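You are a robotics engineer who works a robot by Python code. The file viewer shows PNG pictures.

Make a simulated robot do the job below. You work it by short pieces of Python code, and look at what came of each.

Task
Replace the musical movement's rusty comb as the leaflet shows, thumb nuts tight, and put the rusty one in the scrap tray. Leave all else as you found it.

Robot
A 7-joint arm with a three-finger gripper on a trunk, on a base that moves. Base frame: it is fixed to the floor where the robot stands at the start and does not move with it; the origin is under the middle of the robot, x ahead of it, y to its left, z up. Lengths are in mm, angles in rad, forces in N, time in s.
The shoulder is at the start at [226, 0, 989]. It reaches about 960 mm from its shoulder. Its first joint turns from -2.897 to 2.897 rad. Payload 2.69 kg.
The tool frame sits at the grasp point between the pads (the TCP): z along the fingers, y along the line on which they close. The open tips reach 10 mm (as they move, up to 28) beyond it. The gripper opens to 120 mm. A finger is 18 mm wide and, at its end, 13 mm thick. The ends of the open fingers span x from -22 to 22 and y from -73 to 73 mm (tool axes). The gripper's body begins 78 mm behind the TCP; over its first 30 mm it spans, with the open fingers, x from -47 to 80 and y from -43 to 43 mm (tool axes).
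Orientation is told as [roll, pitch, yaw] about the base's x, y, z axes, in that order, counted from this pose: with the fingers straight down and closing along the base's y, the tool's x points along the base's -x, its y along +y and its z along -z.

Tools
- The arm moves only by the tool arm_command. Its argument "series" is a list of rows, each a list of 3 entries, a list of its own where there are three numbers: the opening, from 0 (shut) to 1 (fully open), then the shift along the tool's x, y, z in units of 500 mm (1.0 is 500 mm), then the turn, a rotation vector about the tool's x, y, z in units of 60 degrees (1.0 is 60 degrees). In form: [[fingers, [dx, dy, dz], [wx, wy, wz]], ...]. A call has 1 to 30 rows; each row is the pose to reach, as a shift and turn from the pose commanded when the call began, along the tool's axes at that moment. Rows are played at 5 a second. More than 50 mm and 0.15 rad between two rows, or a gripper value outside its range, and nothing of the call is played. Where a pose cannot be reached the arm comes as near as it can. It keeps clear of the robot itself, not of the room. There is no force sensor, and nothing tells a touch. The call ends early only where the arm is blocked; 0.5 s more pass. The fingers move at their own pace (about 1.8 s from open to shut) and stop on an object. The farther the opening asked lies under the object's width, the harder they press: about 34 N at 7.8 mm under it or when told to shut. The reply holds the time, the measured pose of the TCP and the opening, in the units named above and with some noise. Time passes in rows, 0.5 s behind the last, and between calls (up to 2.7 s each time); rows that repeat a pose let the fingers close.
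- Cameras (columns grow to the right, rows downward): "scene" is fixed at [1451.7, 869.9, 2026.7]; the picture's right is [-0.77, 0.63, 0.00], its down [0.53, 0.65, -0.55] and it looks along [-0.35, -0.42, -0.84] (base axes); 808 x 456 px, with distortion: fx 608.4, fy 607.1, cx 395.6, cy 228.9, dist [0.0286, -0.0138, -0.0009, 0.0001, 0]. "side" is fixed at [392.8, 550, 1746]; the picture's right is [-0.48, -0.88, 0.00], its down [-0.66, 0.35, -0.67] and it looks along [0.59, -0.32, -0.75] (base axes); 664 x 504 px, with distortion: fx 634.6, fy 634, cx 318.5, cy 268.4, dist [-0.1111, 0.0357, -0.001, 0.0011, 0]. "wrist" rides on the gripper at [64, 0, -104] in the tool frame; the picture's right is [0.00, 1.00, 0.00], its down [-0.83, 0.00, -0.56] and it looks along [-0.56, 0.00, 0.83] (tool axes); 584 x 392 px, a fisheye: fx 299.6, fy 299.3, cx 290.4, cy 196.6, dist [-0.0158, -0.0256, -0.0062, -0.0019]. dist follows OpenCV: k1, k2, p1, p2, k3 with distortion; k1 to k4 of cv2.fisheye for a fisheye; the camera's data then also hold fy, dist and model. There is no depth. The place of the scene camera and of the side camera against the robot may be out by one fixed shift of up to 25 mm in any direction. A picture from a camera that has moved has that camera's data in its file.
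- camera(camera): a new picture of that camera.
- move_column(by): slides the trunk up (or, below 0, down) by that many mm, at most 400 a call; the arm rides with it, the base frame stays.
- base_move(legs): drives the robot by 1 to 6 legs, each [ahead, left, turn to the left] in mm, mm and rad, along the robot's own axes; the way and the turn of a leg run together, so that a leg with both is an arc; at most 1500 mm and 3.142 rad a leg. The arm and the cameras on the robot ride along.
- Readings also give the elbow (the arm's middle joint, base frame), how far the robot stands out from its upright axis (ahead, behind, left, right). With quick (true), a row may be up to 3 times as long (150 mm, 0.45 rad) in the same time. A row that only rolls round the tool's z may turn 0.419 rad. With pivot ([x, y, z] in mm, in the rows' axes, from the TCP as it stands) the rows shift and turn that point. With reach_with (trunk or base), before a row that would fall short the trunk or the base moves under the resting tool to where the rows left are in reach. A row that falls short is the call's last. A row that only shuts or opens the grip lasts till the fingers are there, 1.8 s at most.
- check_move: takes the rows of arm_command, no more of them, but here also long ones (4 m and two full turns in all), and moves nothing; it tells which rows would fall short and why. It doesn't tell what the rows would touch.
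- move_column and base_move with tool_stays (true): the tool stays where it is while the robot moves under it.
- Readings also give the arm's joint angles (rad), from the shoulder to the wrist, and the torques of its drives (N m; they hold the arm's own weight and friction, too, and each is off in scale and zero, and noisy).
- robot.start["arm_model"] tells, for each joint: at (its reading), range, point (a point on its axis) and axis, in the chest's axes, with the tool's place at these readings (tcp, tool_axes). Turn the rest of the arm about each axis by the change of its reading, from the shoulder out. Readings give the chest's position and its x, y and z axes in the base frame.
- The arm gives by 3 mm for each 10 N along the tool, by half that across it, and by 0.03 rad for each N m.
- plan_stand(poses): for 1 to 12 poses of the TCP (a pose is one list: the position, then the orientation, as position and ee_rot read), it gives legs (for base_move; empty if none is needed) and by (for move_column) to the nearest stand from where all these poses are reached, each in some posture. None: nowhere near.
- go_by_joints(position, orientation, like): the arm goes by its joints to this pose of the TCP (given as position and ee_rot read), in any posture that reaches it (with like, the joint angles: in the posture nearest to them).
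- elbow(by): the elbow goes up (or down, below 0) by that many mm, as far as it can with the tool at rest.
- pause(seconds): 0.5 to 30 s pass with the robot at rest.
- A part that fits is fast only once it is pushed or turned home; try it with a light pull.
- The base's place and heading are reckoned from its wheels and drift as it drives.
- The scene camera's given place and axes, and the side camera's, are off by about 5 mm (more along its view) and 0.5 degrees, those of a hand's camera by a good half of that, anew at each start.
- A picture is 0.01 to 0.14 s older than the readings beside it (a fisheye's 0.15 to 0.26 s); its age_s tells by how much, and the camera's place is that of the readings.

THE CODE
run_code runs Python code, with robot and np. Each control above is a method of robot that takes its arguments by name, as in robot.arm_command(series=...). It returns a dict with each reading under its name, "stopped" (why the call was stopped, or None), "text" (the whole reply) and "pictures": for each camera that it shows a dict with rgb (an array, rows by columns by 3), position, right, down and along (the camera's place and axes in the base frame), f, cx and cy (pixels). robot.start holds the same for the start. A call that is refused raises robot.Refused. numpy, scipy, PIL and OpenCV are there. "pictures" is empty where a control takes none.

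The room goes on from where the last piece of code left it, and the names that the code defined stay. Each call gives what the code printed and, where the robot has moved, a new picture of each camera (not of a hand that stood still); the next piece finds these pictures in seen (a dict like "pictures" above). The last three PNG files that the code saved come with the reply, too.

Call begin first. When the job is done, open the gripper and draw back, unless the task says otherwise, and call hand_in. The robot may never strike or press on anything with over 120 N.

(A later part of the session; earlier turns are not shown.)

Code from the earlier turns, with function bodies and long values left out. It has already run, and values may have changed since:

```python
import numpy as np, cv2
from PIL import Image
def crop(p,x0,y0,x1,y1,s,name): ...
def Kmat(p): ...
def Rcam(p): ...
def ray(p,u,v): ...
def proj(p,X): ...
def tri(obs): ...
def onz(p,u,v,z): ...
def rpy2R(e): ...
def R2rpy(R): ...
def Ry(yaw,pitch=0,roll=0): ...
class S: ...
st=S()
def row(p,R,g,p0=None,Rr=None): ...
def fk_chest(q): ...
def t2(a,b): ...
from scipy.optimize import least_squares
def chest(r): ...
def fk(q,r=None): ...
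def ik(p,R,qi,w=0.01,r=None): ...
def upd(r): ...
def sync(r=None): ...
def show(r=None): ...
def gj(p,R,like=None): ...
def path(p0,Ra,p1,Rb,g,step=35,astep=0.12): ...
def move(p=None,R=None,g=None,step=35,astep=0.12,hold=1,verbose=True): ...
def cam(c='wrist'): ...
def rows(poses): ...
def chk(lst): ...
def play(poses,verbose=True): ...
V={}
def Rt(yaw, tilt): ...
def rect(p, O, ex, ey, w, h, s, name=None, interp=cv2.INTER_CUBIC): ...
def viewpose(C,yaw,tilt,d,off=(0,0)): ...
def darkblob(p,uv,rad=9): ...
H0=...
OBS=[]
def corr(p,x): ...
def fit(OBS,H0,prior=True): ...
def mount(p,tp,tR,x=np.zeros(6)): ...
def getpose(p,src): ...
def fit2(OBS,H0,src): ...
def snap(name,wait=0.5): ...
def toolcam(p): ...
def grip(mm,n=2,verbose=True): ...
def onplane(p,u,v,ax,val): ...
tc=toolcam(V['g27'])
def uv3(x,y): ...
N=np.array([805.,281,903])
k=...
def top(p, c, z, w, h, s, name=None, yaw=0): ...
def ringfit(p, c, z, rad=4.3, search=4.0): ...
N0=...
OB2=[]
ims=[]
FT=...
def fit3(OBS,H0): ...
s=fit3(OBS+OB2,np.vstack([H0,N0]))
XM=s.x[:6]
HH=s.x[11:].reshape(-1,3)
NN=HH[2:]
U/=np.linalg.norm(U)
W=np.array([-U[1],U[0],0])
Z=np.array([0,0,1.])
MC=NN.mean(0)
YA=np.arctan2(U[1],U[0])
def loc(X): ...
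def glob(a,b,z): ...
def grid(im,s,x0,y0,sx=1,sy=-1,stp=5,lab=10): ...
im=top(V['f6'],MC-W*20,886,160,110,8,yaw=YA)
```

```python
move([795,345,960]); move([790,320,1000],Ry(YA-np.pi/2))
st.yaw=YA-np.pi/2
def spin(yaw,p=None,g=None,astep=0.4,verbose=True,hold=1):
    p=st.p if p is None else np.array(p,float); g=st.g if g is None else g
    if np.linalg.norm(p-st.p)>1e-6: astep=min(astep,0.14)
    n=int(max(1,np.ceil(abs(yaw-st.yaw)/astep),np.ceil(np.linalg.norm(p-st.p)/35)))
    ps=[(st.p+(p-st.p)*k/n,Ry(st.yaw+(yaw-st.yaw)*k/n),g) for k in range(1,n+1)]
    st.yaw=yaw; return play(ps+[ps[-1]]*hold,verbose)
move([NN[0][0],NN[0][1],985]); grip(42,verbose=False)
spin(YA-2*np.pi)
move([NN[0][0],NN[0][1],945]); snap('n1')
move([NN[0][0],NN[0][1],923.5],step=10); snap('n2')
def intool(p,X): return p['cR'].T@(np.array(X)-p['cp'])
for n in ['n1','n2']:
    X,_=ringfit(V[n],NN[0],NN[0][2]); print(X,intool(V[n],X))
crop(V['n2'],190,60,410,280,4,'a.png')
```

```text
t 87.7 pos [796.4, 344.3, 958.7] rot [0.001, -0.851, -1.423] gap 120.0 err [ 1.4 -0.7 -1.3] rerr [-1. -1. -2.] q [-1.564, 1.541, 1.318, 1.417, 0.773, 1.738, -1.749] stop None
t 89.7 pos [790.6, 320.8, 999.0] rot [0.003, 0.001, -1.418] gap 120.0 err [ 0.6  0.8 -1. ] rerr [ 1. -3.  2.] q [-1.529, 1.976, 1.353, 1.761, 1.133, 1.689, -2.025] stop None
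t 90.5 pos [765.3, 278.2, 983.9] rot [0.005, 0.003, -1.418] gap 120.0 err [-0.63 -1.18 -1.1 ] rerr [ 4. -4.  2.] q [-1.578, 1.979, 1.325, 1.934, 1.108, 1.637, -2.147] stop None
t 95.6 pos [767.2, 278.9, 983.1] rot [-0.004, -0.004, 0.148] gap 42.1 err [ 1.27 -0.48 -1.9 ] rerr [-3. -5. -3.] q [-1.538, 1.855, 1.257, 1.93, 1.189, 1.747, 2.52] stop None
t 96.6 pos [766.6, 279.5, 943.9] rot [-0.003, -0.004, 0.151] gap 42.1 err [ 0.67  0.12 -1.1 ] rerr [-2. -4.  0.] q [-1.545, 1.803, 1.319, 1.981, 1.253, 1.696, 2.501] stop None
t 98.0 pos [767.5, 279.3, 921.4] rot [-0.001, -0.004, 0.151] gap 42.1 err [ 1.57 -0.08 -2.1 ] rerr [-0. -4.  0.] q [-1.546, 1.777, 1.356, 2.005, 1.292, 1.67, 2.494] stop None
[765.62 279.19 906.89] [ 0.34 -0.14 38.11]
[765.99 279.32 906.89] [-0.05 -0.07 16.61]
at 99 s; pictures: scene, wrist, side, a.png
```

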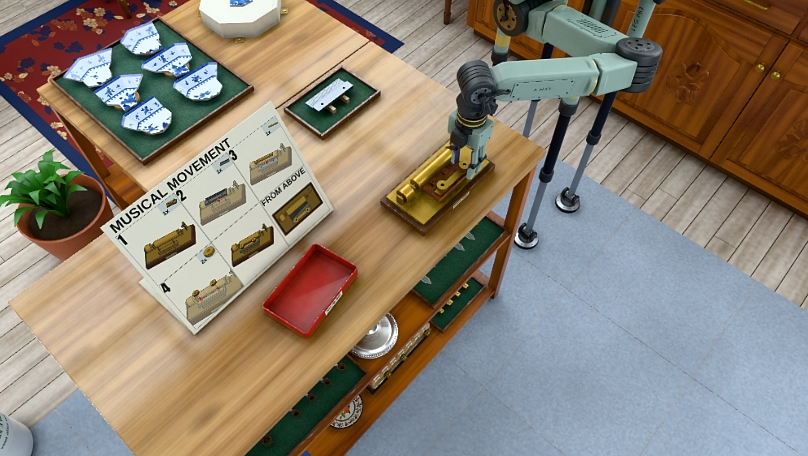

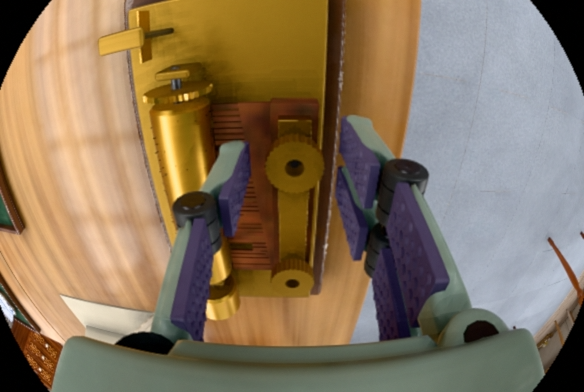

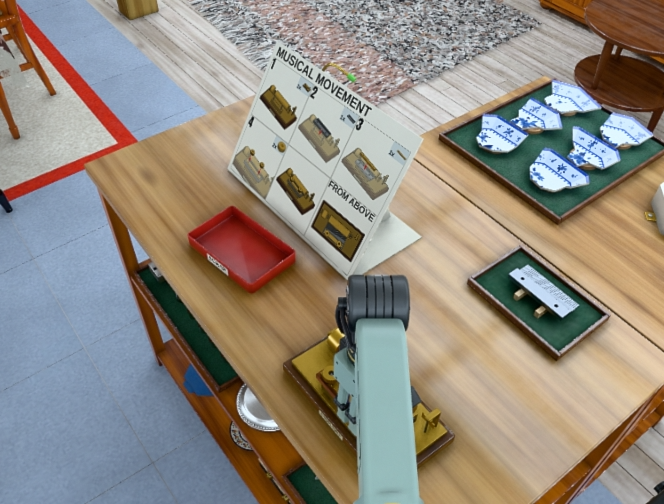

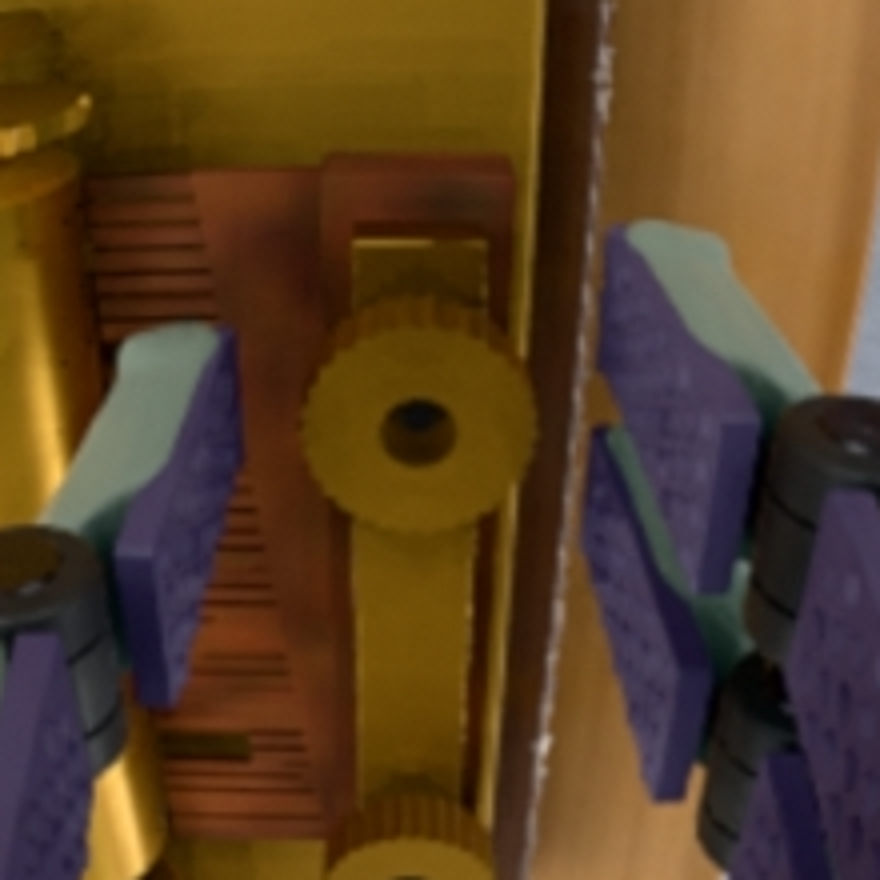

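```python
def tq(n=3):
    T=[]
    for i in range(n): T.append(upd(robot.pause(seconds=0.5))['joint torques'])
    return np.mean(T,0)
print('free',tq())
grip(15,3); print(tq()); snap('n3',0)
for k in range(4):
    spin(st.yaw+0.08,astep=0.04); print(st.last['joint torques'])
snap('n4')
a=top(V['n3'],MC,884.5,200,140,4,yaw=YA); b=top(V['n4'],MC,884.5,200,140,4,yaw=YA)
Image.fromarray(np.vstack([a,b])).save('a.png')
```

```text
free [  0.22  10.46 -14.52  -1.47   0.26  -0.09  -0.05]
t 101.5 pos [768.0, 279.0, 921.3] rot [-0.003, -0.004, 0.151] gap 25.6 err [ 2.07 -0.38 -2.2 ] rerr [-2. -4.  0.] q [-1.546, 1.777, 1.354, 2.005, 1.292, 1.67, 2.494] stop None
[ -0.85  11.28 -14.19  -2.3    0.86   0.57  -0.06]
t 103.8 pos [768.1, 278.9, 921.3] rot [-0.002, -0.002, 0.228] gap 25.6 err [ 2.17 -0.48 -2.2 ] rerr [-1. -2. -3.] q [-1.546, 1.784, 1.361, 2.005, 1.288, 1.663, 2.421] stop None
[-0.18, 11.16, -14.68, -3.11, 1.1, -0.14, -0.13]
t 104.7 pos [768.1, 279.0, 921.3] rot [-0.004, -0.001, 0.306] gap 25.6 err [ 2.17 -0.38 -2.2 ] rerr [-4. -2. -5.] q [-1.548, 1.792, 1.365, 2.004, 1.283, 1.656, 2.342] stop None
[-0.8, 11.28, -14.66, -3.64, 1.14, -0.32, -0.13]
t 105.6 pos [768.2, 279.0, 921.3] rot [-0.003, -0.002, 0.386] gap 25.6 err [ 2.27 -0.38 -2.2 ] rerr [-2. -3. -5.] q [-1.55, 1.799, 1.37, 2.005, 1.278, 1.649, 2.265] stop None
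[-0.62, 10.86, -13.94, -1.55, 0.25, -0.08, -0.11]
t 106.5 pos [768.2, 279.0, 921.3] rot [-0.005, -0.001, 0.467] gap 25.6 err [ 2.27 -0.38 -2.2 ] rerr [-4. -3. -4.] q [-1.552, 1.806, 1.374, 2.005, 1.272, 1.642, 2.189] stop None
[-0.05, 10.91, -13.91, -2.02, 0.38, 0.08, -0.11]
at 107 s; pictures: scene, wrist, side, a.png
```

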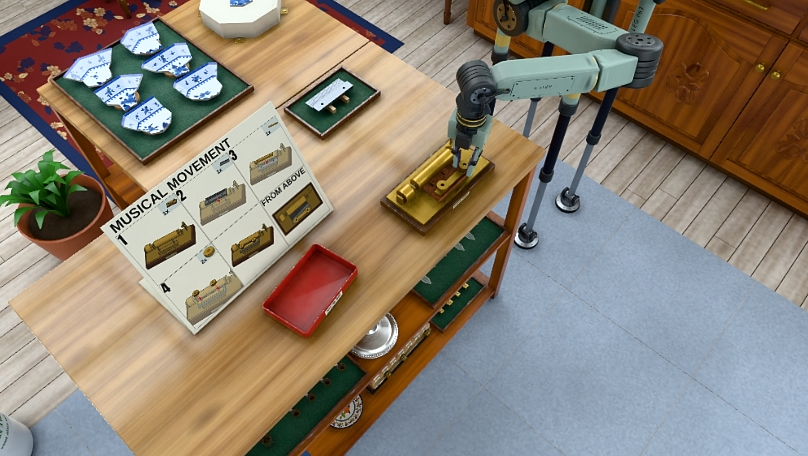

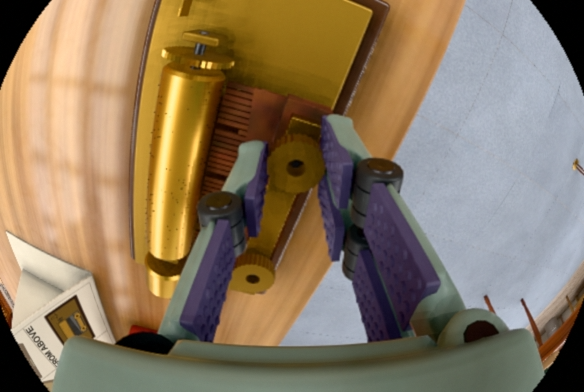

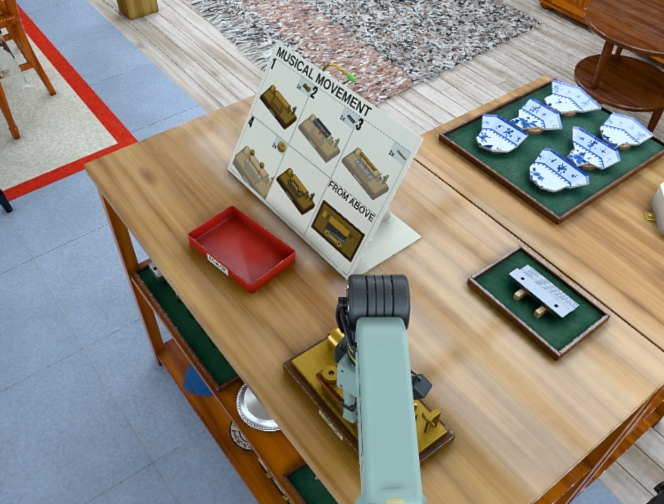

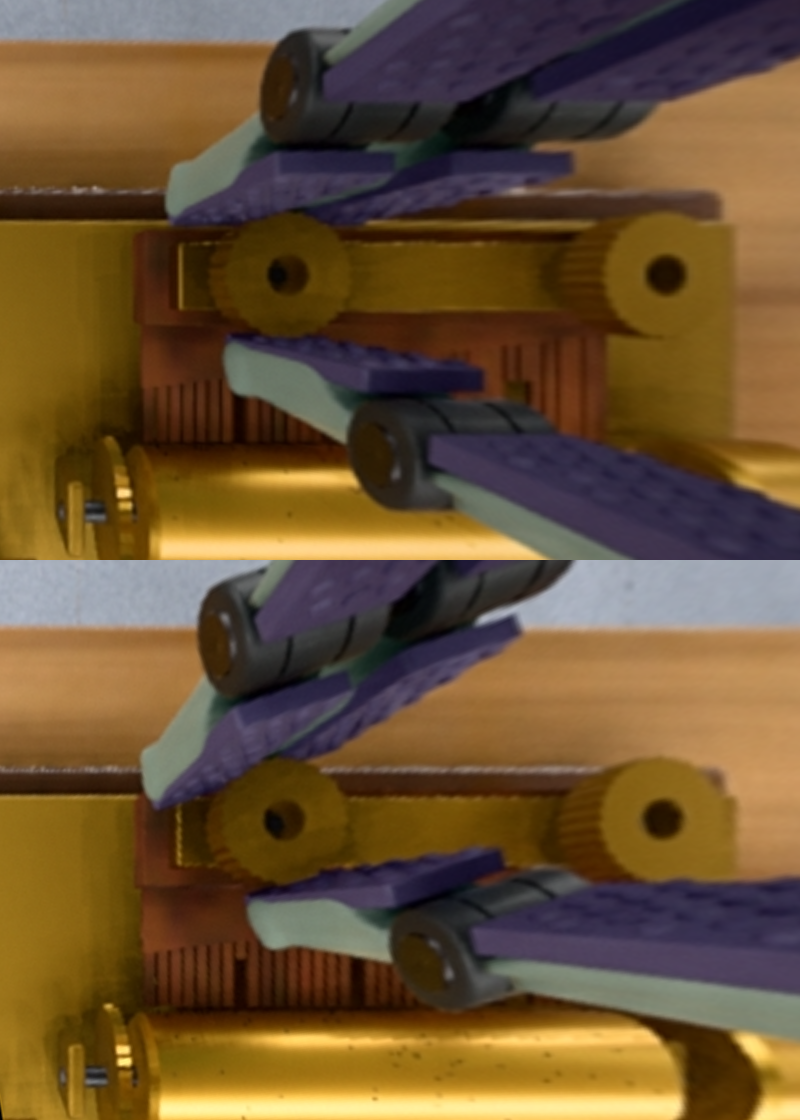

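```python
def screw(dyaw,dz,astep=0.25,verbose=True):
    n=int(np.ceil(abs(dyaw)/astep)); y0=st.yaw; p0=st.p.copy()
    ps=[(p0+[0,0,dz*k/n],Ry(y0+dyaw*k/n),st.g) for k in range(1,n+1)]
    st.yaw=y0+dyaw; r=play(ps,verbose)
    if verbose: print('   tq',r['joint torques'])
    return r
screw(YA-1.5*np.pi-st.yaw,0.3); snap('n5')
screw(np.pi/2,0.35); snap('n6')
screw(np.pi/2,0.35); snap('n7')
grip(40); snap('n8')
ims=[cv2.resize(V[n]['rgb'][110:230,240:350],None,fx=3,fy=3,interpolation=cv2.INTER_CUBIC) for n in ['n2','n3','n4','n5','n6','n7','n8','n8']]
Image.fromarray(np.vstack([np.hstack(ims[:4]),np.hstack(ims[4:])])).save('a.png')
def nutz(p,c):
    # height of the nut top if its axis is at c
    X,_=ringfit(p,c,c[2]); uv=proj(p,X)[0]; o,d=ray(p,*uv); t=((c[:2]-o[:2])@d[:2])/(d[:2]@d[:2]); Y=o+t*d; return Y,intool(p,Y)
for n in ['n2','n3','n4','n5','n6','n7','n8']: print(n,*nutz(V[n],NN[0]))
```

```text
t 108.6 pos [767.2, 278.5, 922.8] rot [-0.002, -0.004, 1.721] gap 25.6 err [ 1.27 -0.88 -1.  ] rerr [ 4. -1. -0.] q [-1.567, 1.902, 1.435, 2.005, 1.216, 1.55, 0.963] stop None
   tq [0.44, 10.51, -14.33, -1.89, 0.02, 0.06, -0.05]
t 111.1 pos [766.3, 280.6, 921.8] rot [-0.001, 0.0, -2.986] gap 24.9 err [ 0.37  1.22 -2.35] rerr [1. 0. 5.] q [-1.573, 1.922, 1.447, 2.005, 1.201, 1.531, -0.604] stop None
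   tq [1.5, 9.84, -15.51, -2.26, -0.07, -1.36, 0.01]
t 113.4 pos [766.2, 279.8, 923.4] rot [-0.002, 0.001, -1.417] gap 24.9 err [ 0.27  0.42 -1.1 ] rerr [1. 2. 3.] q [-1.566, 1.883, 1.419, 2.005, 1.223, 1.574, -2.189] stop None
   tq [1.78, 11.2, -16.88, -3.21, 0.61, -1.63, -0.09]
t 114.6 pos [765.6, 279.2, 922.8] rot [0.003, -0.003, -1.415] gap 40.5 err [-0.33 -0.18 -1.7 ] rerr [-3. -3.  5.] q [-1.567, 1.881, 1.415, 2.005, 1.225, 1.571, -2.187] stop None
n2 [765.95 279.31 906.98] [-0.   -0.07 16.52]
n3 [765.81 279.96 906.76] [ 0.03  0.59 16.74]
n4 [765.66 279.85 906.8 ] [ 0.03  0.53 16.7 ]
n5 [765.29 279.25 907.27] [ 0.04  0.66 16.53]
n6 [766.06 278.79 907.72] [ 0.03  0.61 16.43]
n7 [766.5  279.5  907.95] [ 0.03  0.58 16.55]
n8 [765.96 279.39 907.26] [ 0.    0.02 17.24]
at 115 s; pictures: scene, wrist, side, a.png
```

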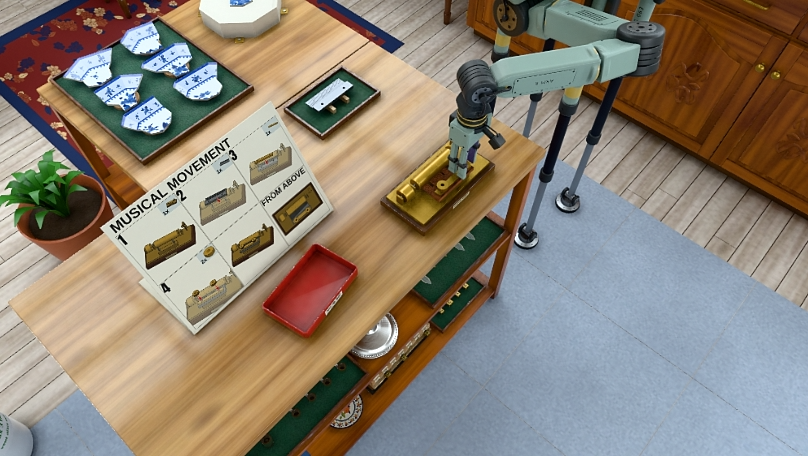

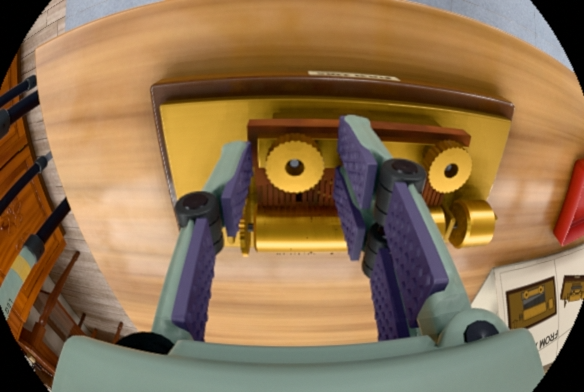

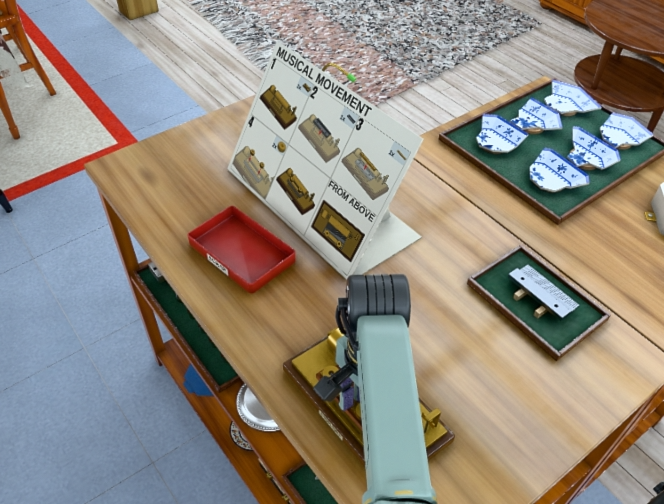

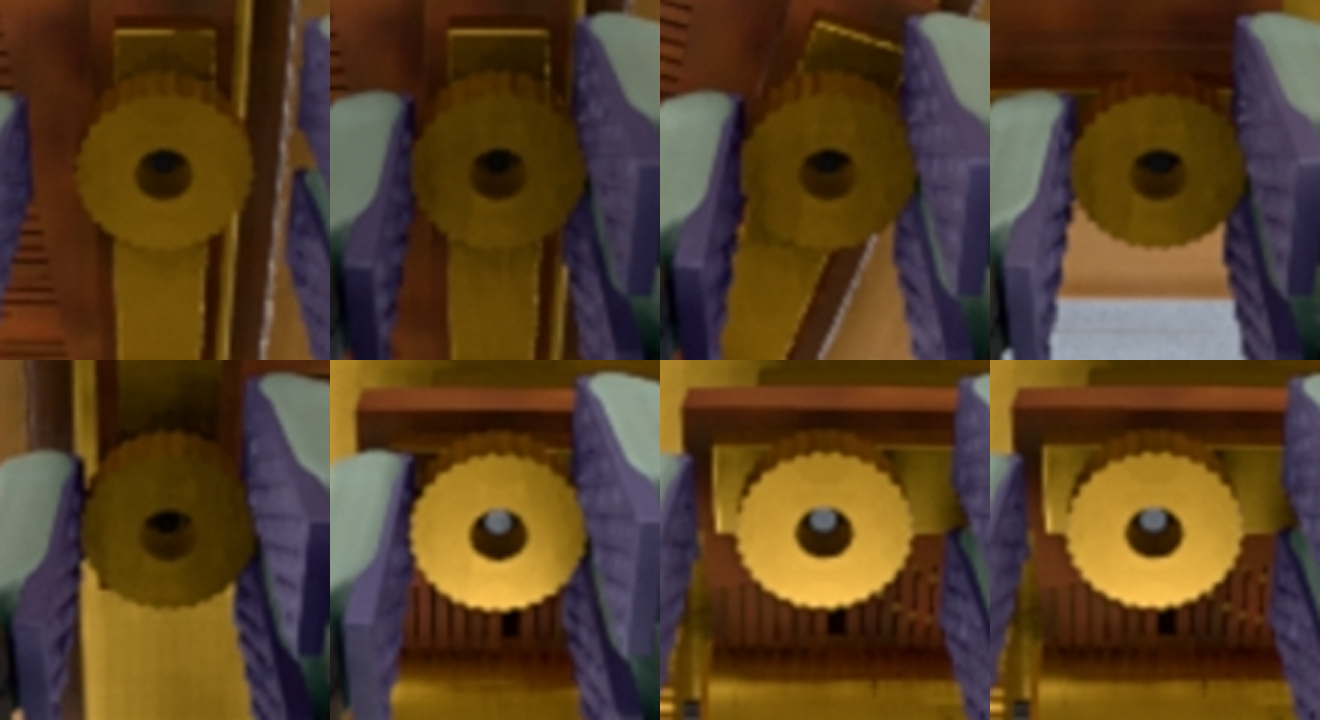

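```python
YS,YE=-6.45,YA-np.pi/2
ECC=0.6
def npose(c,z,yaw):
    R=Ry(yaw); return np.r_[c[:2],z]-R[:,1]*ECC,R
def nscrew(c,yaw,z,g=None,astep=0.3,verbose=False,hold=0):
    n=int(max(1,np.ceil(abs(yaw-st.yaw)/astep))); y0=st.yaw; z0=st.p[2]; g=st.g if g is None else g
    ps=[(*npose(c,z0+(z-z0)*k/n,y0+(yaw-y0)*k/n),g) for k in range(1,n+1)]
    st.yaw=yaw; return play(ps+[ps[-1]]*hold,verbose)
def stroke_off(j,z,dz=0.7,test=1.5):
    c=NN[j]; o=NN[1-j]
    nscrew(c,YS,z,40/120,astep=0.14 if False else 0.4)
    grip(15,2,False)
    r=nscrew(c,YE,z+dz); t1=r['joint torques']; gap=r['finger_gap']
    a=snap('s1'); nscrew(c,YE,z+dz+test,hold=1); b=snap('s2'); t2=st.last['joint torques']
    za,zb=nutz(a,o)[1][2],nutz(b,o)[1][2]
    print('gap',gap,'tq',t1,t2,'hand rose by %.2f of %.1f'%(zb-za,test),'nut in hand',nutz(b,np.r_[c[:2],z+dz+test-16.6])[1])
    nscrew(c,YE,z+dz,hold=0); grip(40,1,False); p=snap('s3')
    h=nutz(p,np.r_[c[:2],z+dz-16.6])[0][2]; h2=nutz(p,o)[0][2]; print('   nut top %.2f other %.2f diff %.2f'%(h,h2,h-h2)); return h
print(nutz(V['n8'],NN[1]))
h=stroke_off(0,924.2)
h=stroke_off(0,h+16.6)
```

```text
(array([844.82, 291.42, 906.72]), array([ 0.06, 79.8 , 17.78]))
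gap 25.2 tq [-0.5, 10.72, -14.58, -2.66, 0.35, 0.38, 0.03] [-1.2, 10.68, -14.47, -3.45, 0.26, 1.17, 0.03] hand rose by -0.18 of 1.5 nut in hand [-0.03 -0.18 17.01]
   nut top 909.34 other 907.44 diff 1.90
gap 25.4 tq [0.56, 10.17, -14.53, -3.68, 0.79, -0.47, -0.07] [-0.34, 10.95, -17.19, -4.08, 1.06, -0.6, -0.07] hand rose by 0.20 of 1.5 nut in hand [ 0.    0.68 17.89]
   nut top 908.52 other 906.96 diff 1.56
at 140 s; pictures: scene, wrist, side
```

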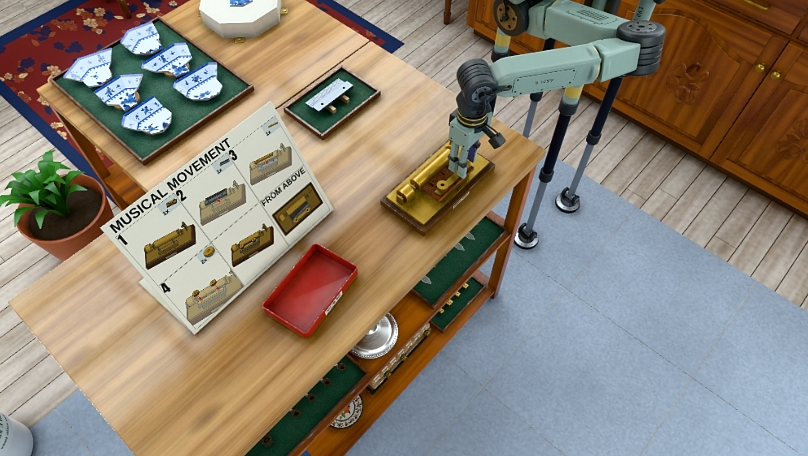

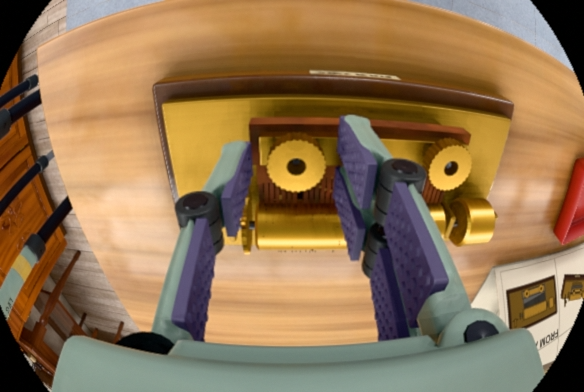

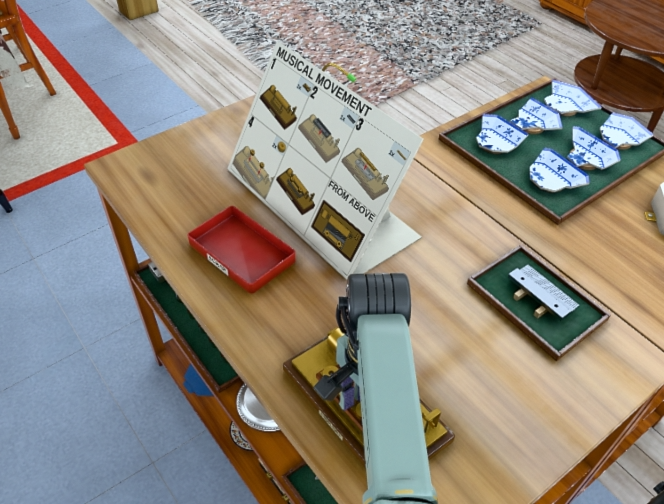

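```python
def stroke_off(j,z,dz=0.8,test=2.0,o=None):
    c=NN[j]; o=NN[1-j] if o is None else o
    nscrew(c,YS,z,40/120,astep=0.4)
    grip(15,2,False)
    r=nscrew(c,YE,z+dz); t1=r['joint torques']; gap=r['finger_gap']
    a=snap('s1'); z1=st.mp[2]; nscrew(c,YE,z+dz+test,hold=1); b=snap('s2'); t2=st.last['joint torques']
    za,zb=nutz(a,o)[1][2],nutz(b,o)[1][2]
    print('gap',gap,'tq',t1,t2,'hand rose by %.2f of %.1f (read %.1f)'%(zb-za,test,st.mp[2]-z1),'nut in hand',nutz(b,np.r_[c[:2],z+dz+test-16.6])[1])
    if zb-za>1.2: return True
    nscrew(c,YE,z+dz,hold=0); grip(40,1,False); p=snap('s3')
    h=nutz(p,np.r_[c[:2],z+dz-16.6])[0][2]; h2=nutz(p,o)[0][2]; print('   nut top %.2f other %.2f diff %.2f'%(h,h2,h-h2)); return False
nA=3
for i in range(2):
    fr=stroke_off(0,923.5+0.8*nA); nA+=1
    if fr: break
ims=[cv2.resize(V[n]['rgb'][100:230,220:490],None,fx=3,fy=3,interpolation=cv2.INTER_CUBIC) for n in ['s1','s2','s3']]
Image.fromarray(np.vstack(ims)).save('a.png')
```

```text
gap 25.3 tq [-0.11, 10.56, -14.25, -2.2, 0.22, 0.01, -0.05] [0.41, 11.41, -16.81, -4.22, 0.35, -0.14, -0.02] hand rose by 0.05 of 2.0 (read 0.0) nut in hand [-0.01  0.35 16.1 ]
   nut top 910.60 other 906.73 diff 3.87
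gap 25.3 tq [-0.75, 9.84, -13.96, -2.67, 0.51, 0.06, -0.06] [0.25, 10.61, -17.15, -4.43, 0.41, -0.27, -0.07] hand rose by 0.23 of 2.0 (read 0.0) nut in hand [-0.01  0.33 17.06]
   nut top 910.44 other 905.59 diff 4.85
at 164 s; pictures: scene, wrist, side, a.png
```

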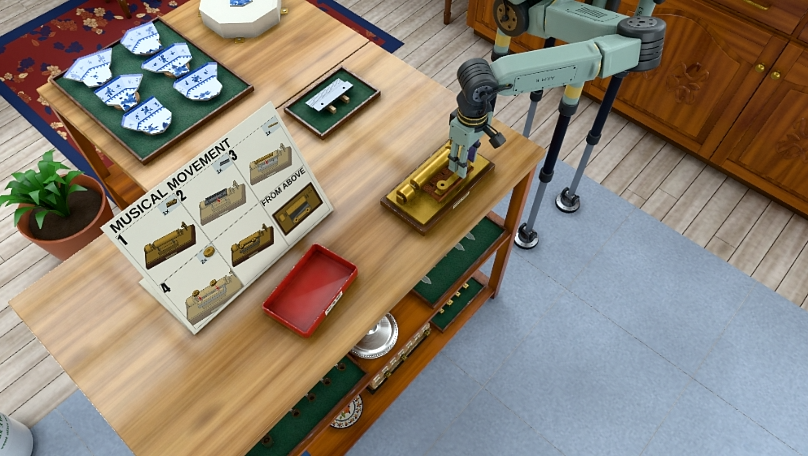

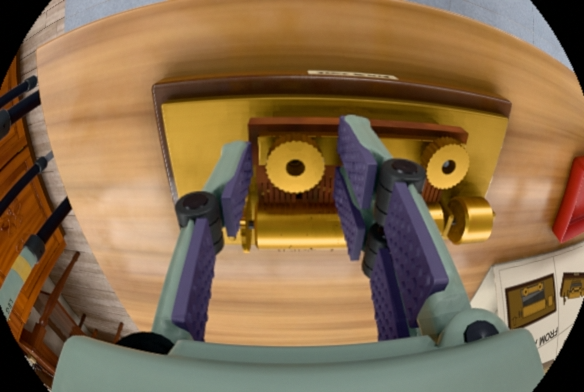

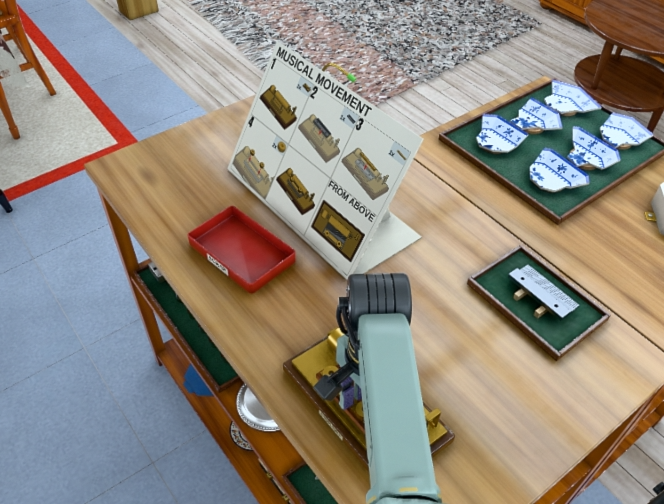

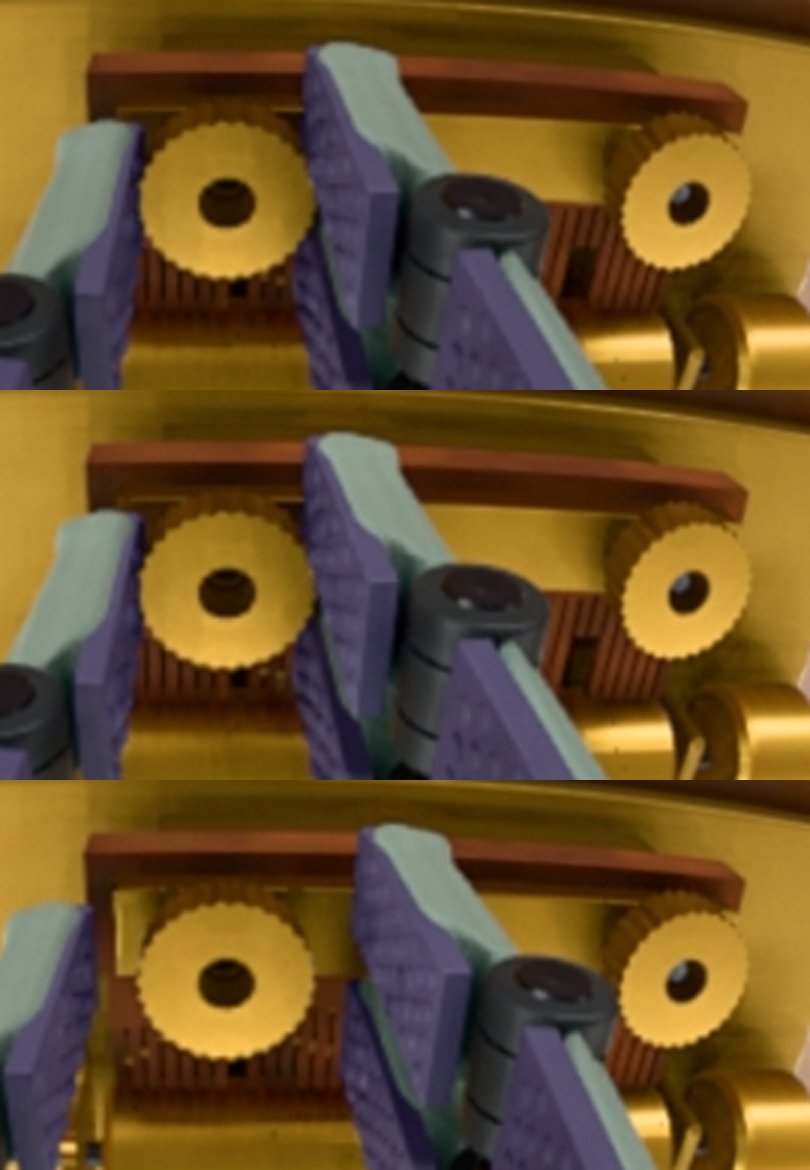

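```python
def stroke_off(j,z,dz=0.8,test=2.0,meas=True):
    c=NN[j]; o=NN[1-j]
    nscrew(c,YS,z,40/120,astep=0.4)
    grip(15,2,False)
    r=nscrew(c,YE,z+dz); t1=r['joint torques']; gap=r['finger_gap']
    a=snap('s1'); z1=st.mp[2]; nscrew(c,YE,z+dz+test,hold=1); b=snap('s2'); t2=st.last['joint torques']; rose=st.mp[2]-z1
    print('gap',gap,'tq',t1,t2,'read rise %.1f'%rose,'nut in hand',nutz(b,np.r_[c[:2],z+dz+test-16.6])[1])
    if rose>1.0: return True
    nscrew(c,YE,z+dz,hold=0); grip(40,1,False); p=snap('s3')
    h=nutz(p,np.r_[c[:2],z+dz-16.6])[0][2]; print('   nut top %.2f'%h); return False
for i in range(4):
    fr=stroke_off(0,923.5+0.8*nA); nA+=1
    if fr: break
print(nA,fr)
ims=[cv2.resize(V[n]['rgb'][100:230,220:490],None,fx=3,fy=3,interpolation=cv2.INTER_CUBIC) for n in ['s1','s2','s3']]
Image.fromarray(np.vstack(ims)).save('a.png')
```

```text
gap 25.4 tq [0.22, 10.8, -15.07, -2.9, 0.53, -0.06, -0.01] [0.22, 10.0, -14.88, -2.55, 0.3, -0.17, -0.03] read rise 3.5 nut in hand [-0.    0.6  16.01]
6 True
at 174 s; pictures: scene, wrist, side, a.png
```

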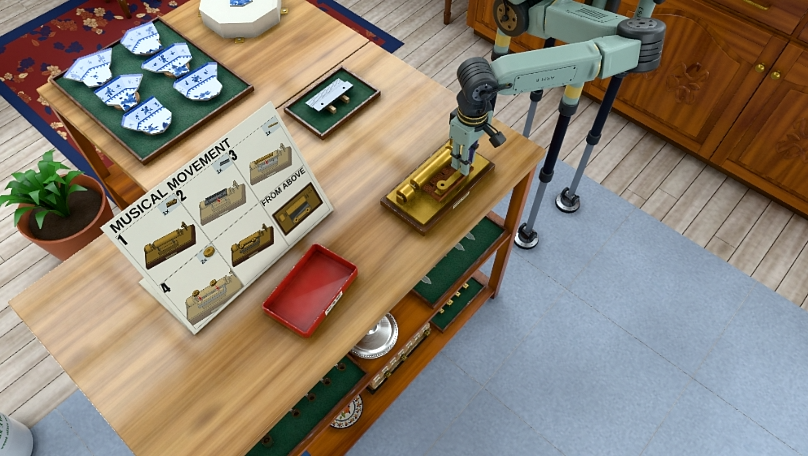

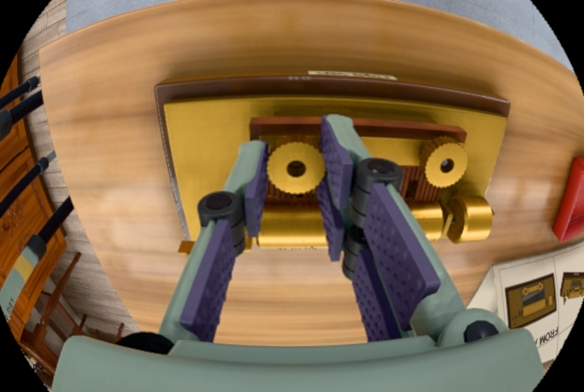

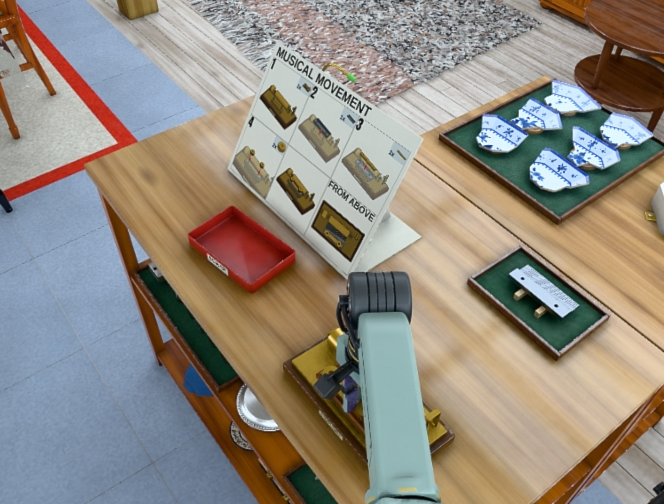

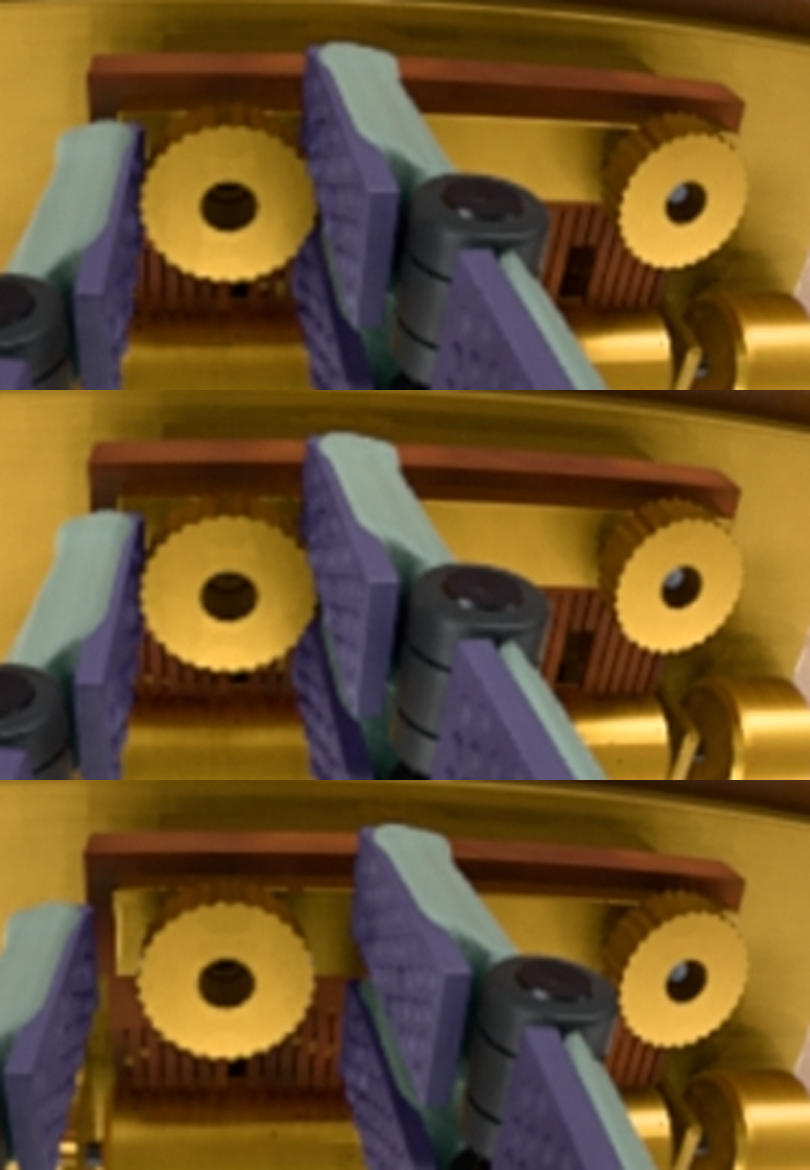

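```python
move(st.p+[0,0,5],step=2.5); print(st.last['joint torques'])
move(st.p+[0,0,15],step=5); snap('n9')
move(st.p+[0,0,30]); snap('n10')
def sweep(pa,pb,c,w,h,zs):
    out=[]
    for z in zs:
        a=top(pa,c,z,w,h,2).astype(float).mean(2); b=top(pb,c,z,w,h,2).astype(float).mean(2)
        a-=cv2.GaussianBlur(a,(0,0),6); b-=cv2.GaussianBlur(b,(0,0),6)
        out.append((a*b).sum()/np.sqrt((a*a).sum()*(b*b).sum()))
    return zs[int(np.argmax(out))],round(max(out),2)
zs=np.arange(812,836,.25)
print(sweep(V['f9'],V['f8'],(810,140),80,50,zs),sweep(V['c5'],V['c6'],(830,-20),80,60,zs),sweep(V['f9'],V['c5'],(820,70),100,80,zs), sweep(V['f8'],V['f6'],(800,350),100,25,zs),sweep(V['c1'],V['c5'],(850,-45),80,20,zs))
crop(V['n9'],200,60,480,260,4,'a.png')
```

```text
t 174.9 pos [764.6, 278.9, 934.2] rot [0.005, 0.001, -1.423] gap 25.4 err [-0.74 -0.39 -1.1 ] rerr [ 2. -5. -3.] q [-1.574, 1.909, 1.403, 1.998, 1.199, 1.573, -2.173] stop None
[0.53, 10.35, -14.8, -3.06, 0.2, 0.03, -0.06]
t 175.9 pos [766.5, 278.9, 948.8] rot [0.005, 0.001, -1.423] gap 25.4 err [ 1.16 -0.39 -1.5 ] rerr [ 2. -5. -3.] q [-1.573, 1.925, 1.379, 1.979, 1.173, 1.592, -2.164] stop None
t 177.2 pos [766.7, 278.7, 977.8] rot [0.005, 0.001, -1.423] gap 25.4 err [ 1.36 -0.59 -2.5 ] rerr [ 2. -5. -3.] q [-1.571, 1.962, 1.332, 1.939, 1.124, 1.635, -2.149] stop None
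(np.float64(832.75), np.float64(0.61)) (np.float64(819.75), np.float64(0.56)) (np.float64(820.75), np.float64(0.68)) (np.float64(823.0), np.float64(0.45)) (np.float64(822.5), np.float64(0.13))
at 178 s; pictures: scene, wrist, side, a.png
```

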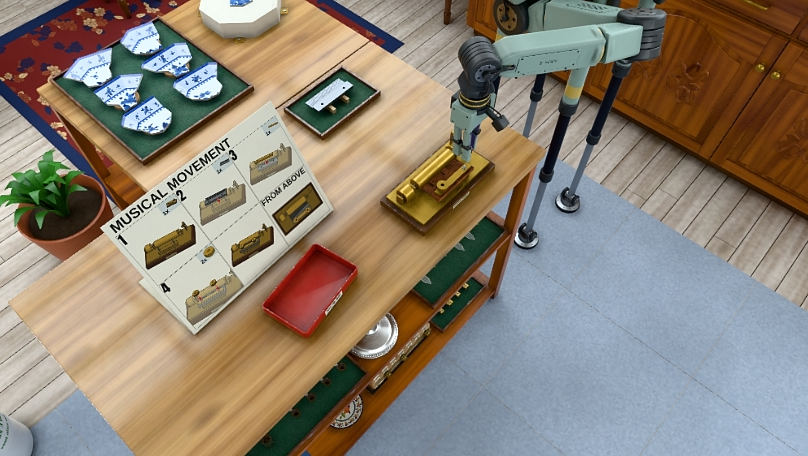

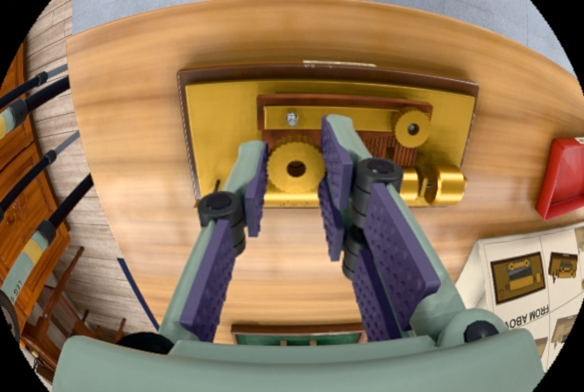

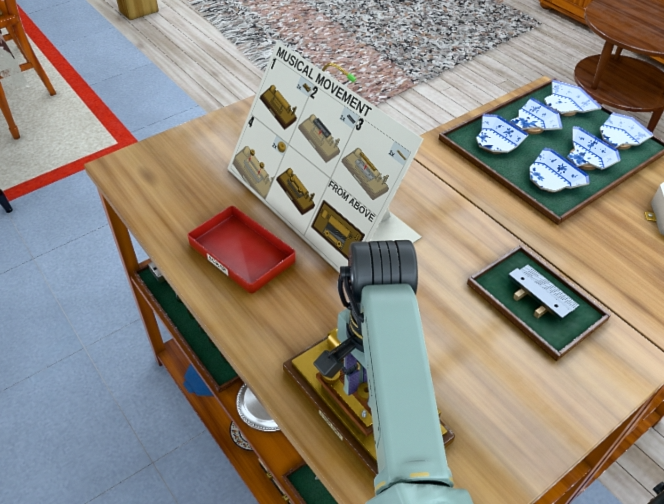

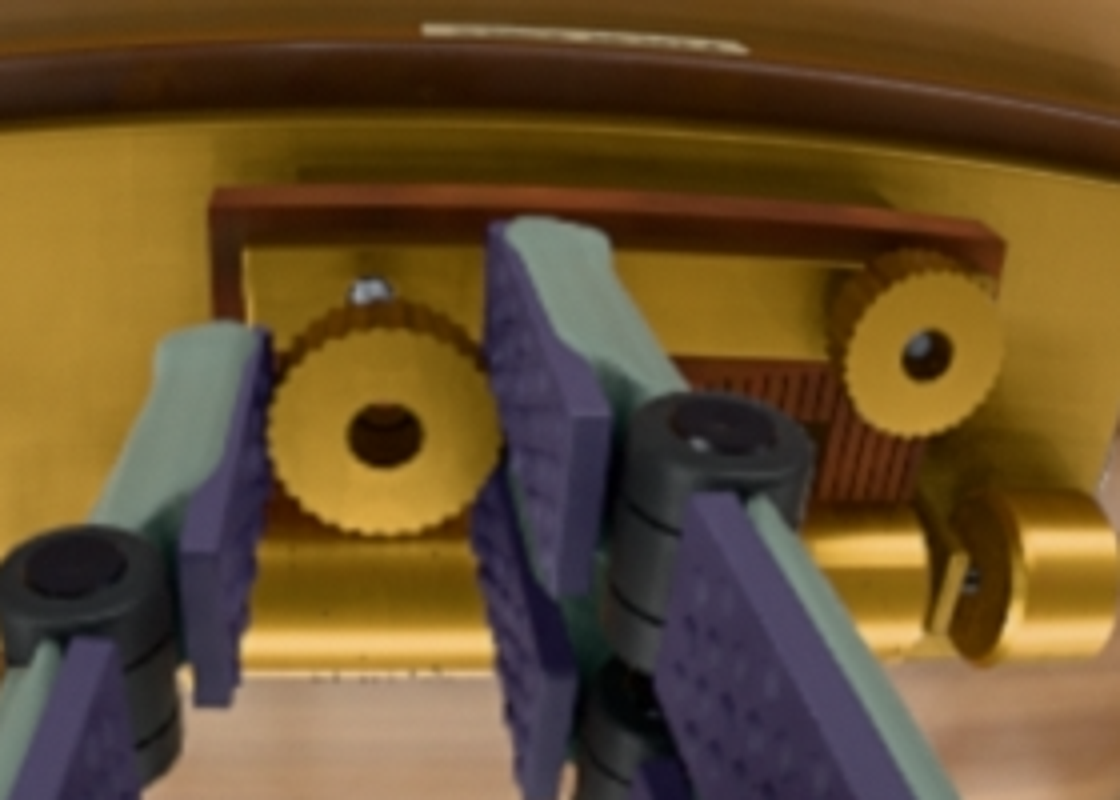

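```python
def touchdown(zmin,step=1.0,nst=2,verbose=True):
    zp=st.mp[2]; n=0; log=[]
    while st.p[2]-step>=zmin-1e-6:
        r=move(st.p-[0,0,step],hold=0,verbose=False); d=zp-st.mp[2]; zp=st.mp[2]
        if verbose: print('cmd %.1f read %.1f d %.1f'%(st.p[2],st.mp[2],d),st.mp[:2]-st.p[:2],r['joint torques'],r['finger_gap'])
        n=n+1 if d<0.35*step else 0
        if n>=nst: return True
    return False
PK={0:np.array([770.,110]),1:np.array([850.,120])}
move([*PK[0],980]); move([*PK[0],875],step=25); move([*PK[0],858],step=8)
print(touchdown(846))
```

```text
t 179.3 pos [771.4, 109.5, 979.4] rot [0.005, 0.001, -1.423] gap 25.4 err [ 1.4 -0.5 -0.6] rerr [ 2. -5. -3.] q [-1.262, 1.957, 1.25, 2.093, 1.082, 1.635, -2.628] stop None
t 180.8 pos [770.2, 108.9, 873.9] rot [0.005, 0.001, -1.423] gap 25.4 err [ 0.2 -1.1 -1.1] rerr [ 2. -5. -3.] q [-1.244, 1.862, 1.48, 2.208, 1.286, 1.468, -2.681] stop None
t 181.9 pos [771.5, 109.5, 856.3] rot [0.005, 0.001, -1.423] gap 25.4 err [ 1.5 -0.5 -1.7] rerr [ 2. -5. -3.] q [-1.239, 1.834, 1.513, 2.217, 1.328, 1.457, -2.69] stop None
cmd 857.0 read 856.2 d 0.1 [ 1.4 -0.8] [-0.22, 9.35, -13.39, -1.48, 0.37, -0.25, -0.13] 25.4
cmd 856.0 read 855.1 d 1.1 [ 0.8 -1. ] [0.51, 9.21, -13.62, -0.96, 0.31, -0.26, -0.1] 25.4
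cmd 855.0 read 853.4 d 1.7 [ 0.4 -0.4] [0.49, 9.51, -13.93, -0.97, 0.35, -0.23, -0.04] 25.4
cmd 854.0 read 853.4 d 0.0 [ 0.4 -0.6] [0.25, 9.82, -14.41, -1.66, 0.21, -0.04, -0.08] 25.4
cmd 853.0 read 851.3 d 2.1 [ 1.  -0.2] [-0.2, 9.17, -13.7, -1.35, 0.41, -0.17, -0.05] 25.4
cmd 852.0 read 851.0 d 0.3 [ 0.2 -0.6] [0.51, 9.63, -13.71, -0.79, 0.36, -0.22, -0.06] 25.4
cmd 851.0 read 850.9 d 0.1 [ 0.2 -0.6] [0.34, 9.17, -12.34, -0.54, 0.38, -0.35, -0.1] 25.4
True
at 185 s; pictures: scene, wrist, side
```

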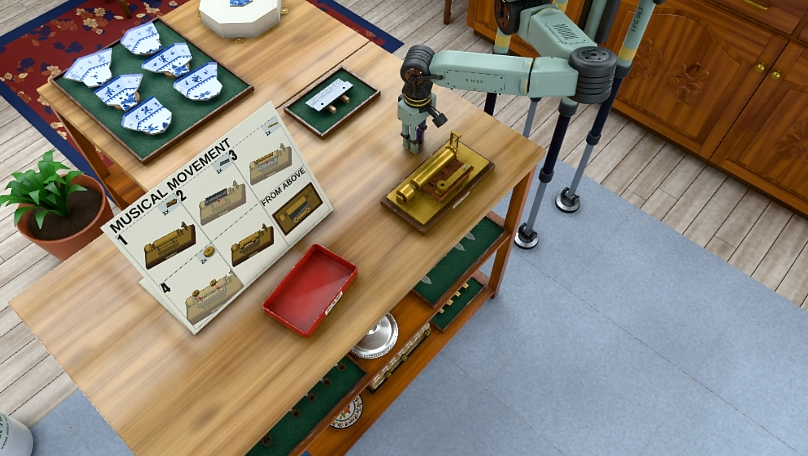

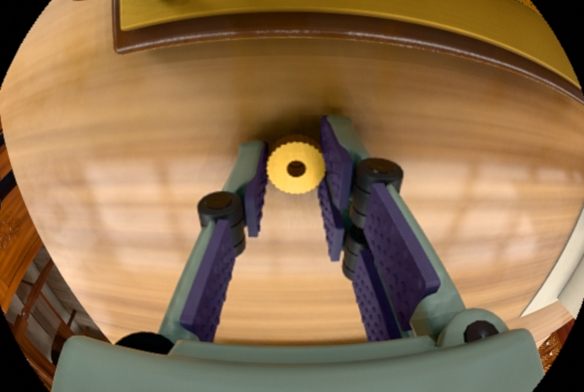

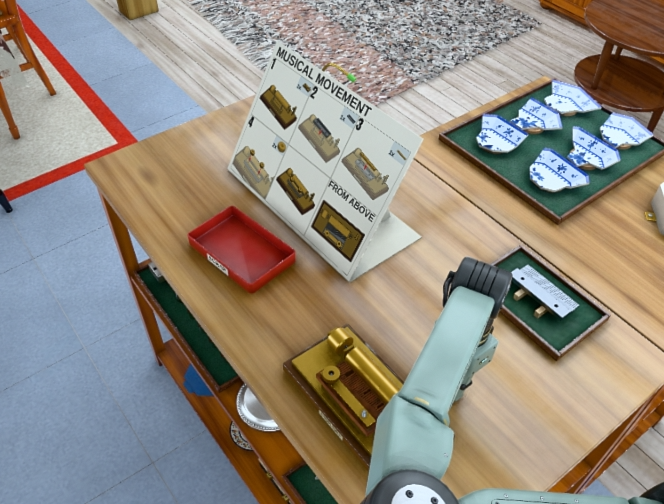

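```python
print(touchdown(850,nst=1))
ok=st.last['joint torques'][2]>-12.2
print(ok)
if ok:
    move(st.p+[0,0,1.6]); ZP={0:st.p[2]}; grip(42); snap('pA'); 
    print(nutz(V['pA'],np.r_[PK[0],835.5]))
    move(st.p+[0,0,30],step=15); move([*PK[0],985]); move([*NN[1][:2],985]); move([*NN[1][:2],945]); snap('b0')
    print(ringfit(V['b0'],NN[1],NN[1][2]))
```

```text
cmd 850.0 read 850.9 d 0.0 [ 0.2 -0.6] [0.93, 8.38, -10.72, -0.98, 0.42, -0.38, -0.05] 25.4
True
True
t 186.1 pos [770.2, 109.4, 851.0] rot [0.005, 0.001, -1.423] gap 25.4 err [ 0.2 -0.6 -0.6] rerr [ 2. -5. -3.] q [-1.237, 1.831, 1.525, 2.22, 1.34, 1.449, -2.693] stop None
t 187.1 pos [770.2, 109.4, 851.0] rot [0.005, 0.001, -1.423] gap 42.6 err [ 0.2 -0.6 -0.6] rerr [ 2. -5. -3.] q [-1.237, 1.831, 1.525, 2.22, 1.34, 1.449, -2.693] stop None
(array([770.7 , 110.15, 835.42]), array([ 0.04,  0.71, 16.18]))
t 188.5 pos [770.3, 110.3, 881.8] rot [0.005, 0.001, -1.423] gap 42.6 err [0.3 0.3 0.2] rerr [ 2. -5. -3.] q [-1.248, 1.864, 1.459, 2.201, 1.272, 1.485, -2.677] stop None
t 189.7 pos [768.4, 110.5, 982.8] rot [0.005, 0.001, -1.423] gap 42.6 err [-1.6  0.5 -2.2] rerr [ 2. -5. -3.] q [-1.265, 1.965, 1.244, 2.091, 1.073, 1.634, -2.625] stop None
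t 191.6 pos [845.4, 292.4, 983.5] rot [0.003, 0.001, -1.423] gap 42.6 err [ 0.62  1.04 -1.5 ] rerr [ 1. -3. -3.] q [-1.339, 1.88, 1.36, 1.66, 1.241, 1.74, -2.101] stop None
t 192.5 pos [845.1, 291.1, 944.5] rot [0.003, 0.001, -1.423] gap 42.6 err [ 0.32 -0.26 -0.5 ] rerr [ 1. -3. -3.] q [-1.351, 1.834, 1.412, 1.717, 1.288, 1.681, -2.122] stop None
(array([845.22, 291.42, 907.01]), np.float64(69.87299228718338))
at 193 s; pictures: scene, wrist, side
```

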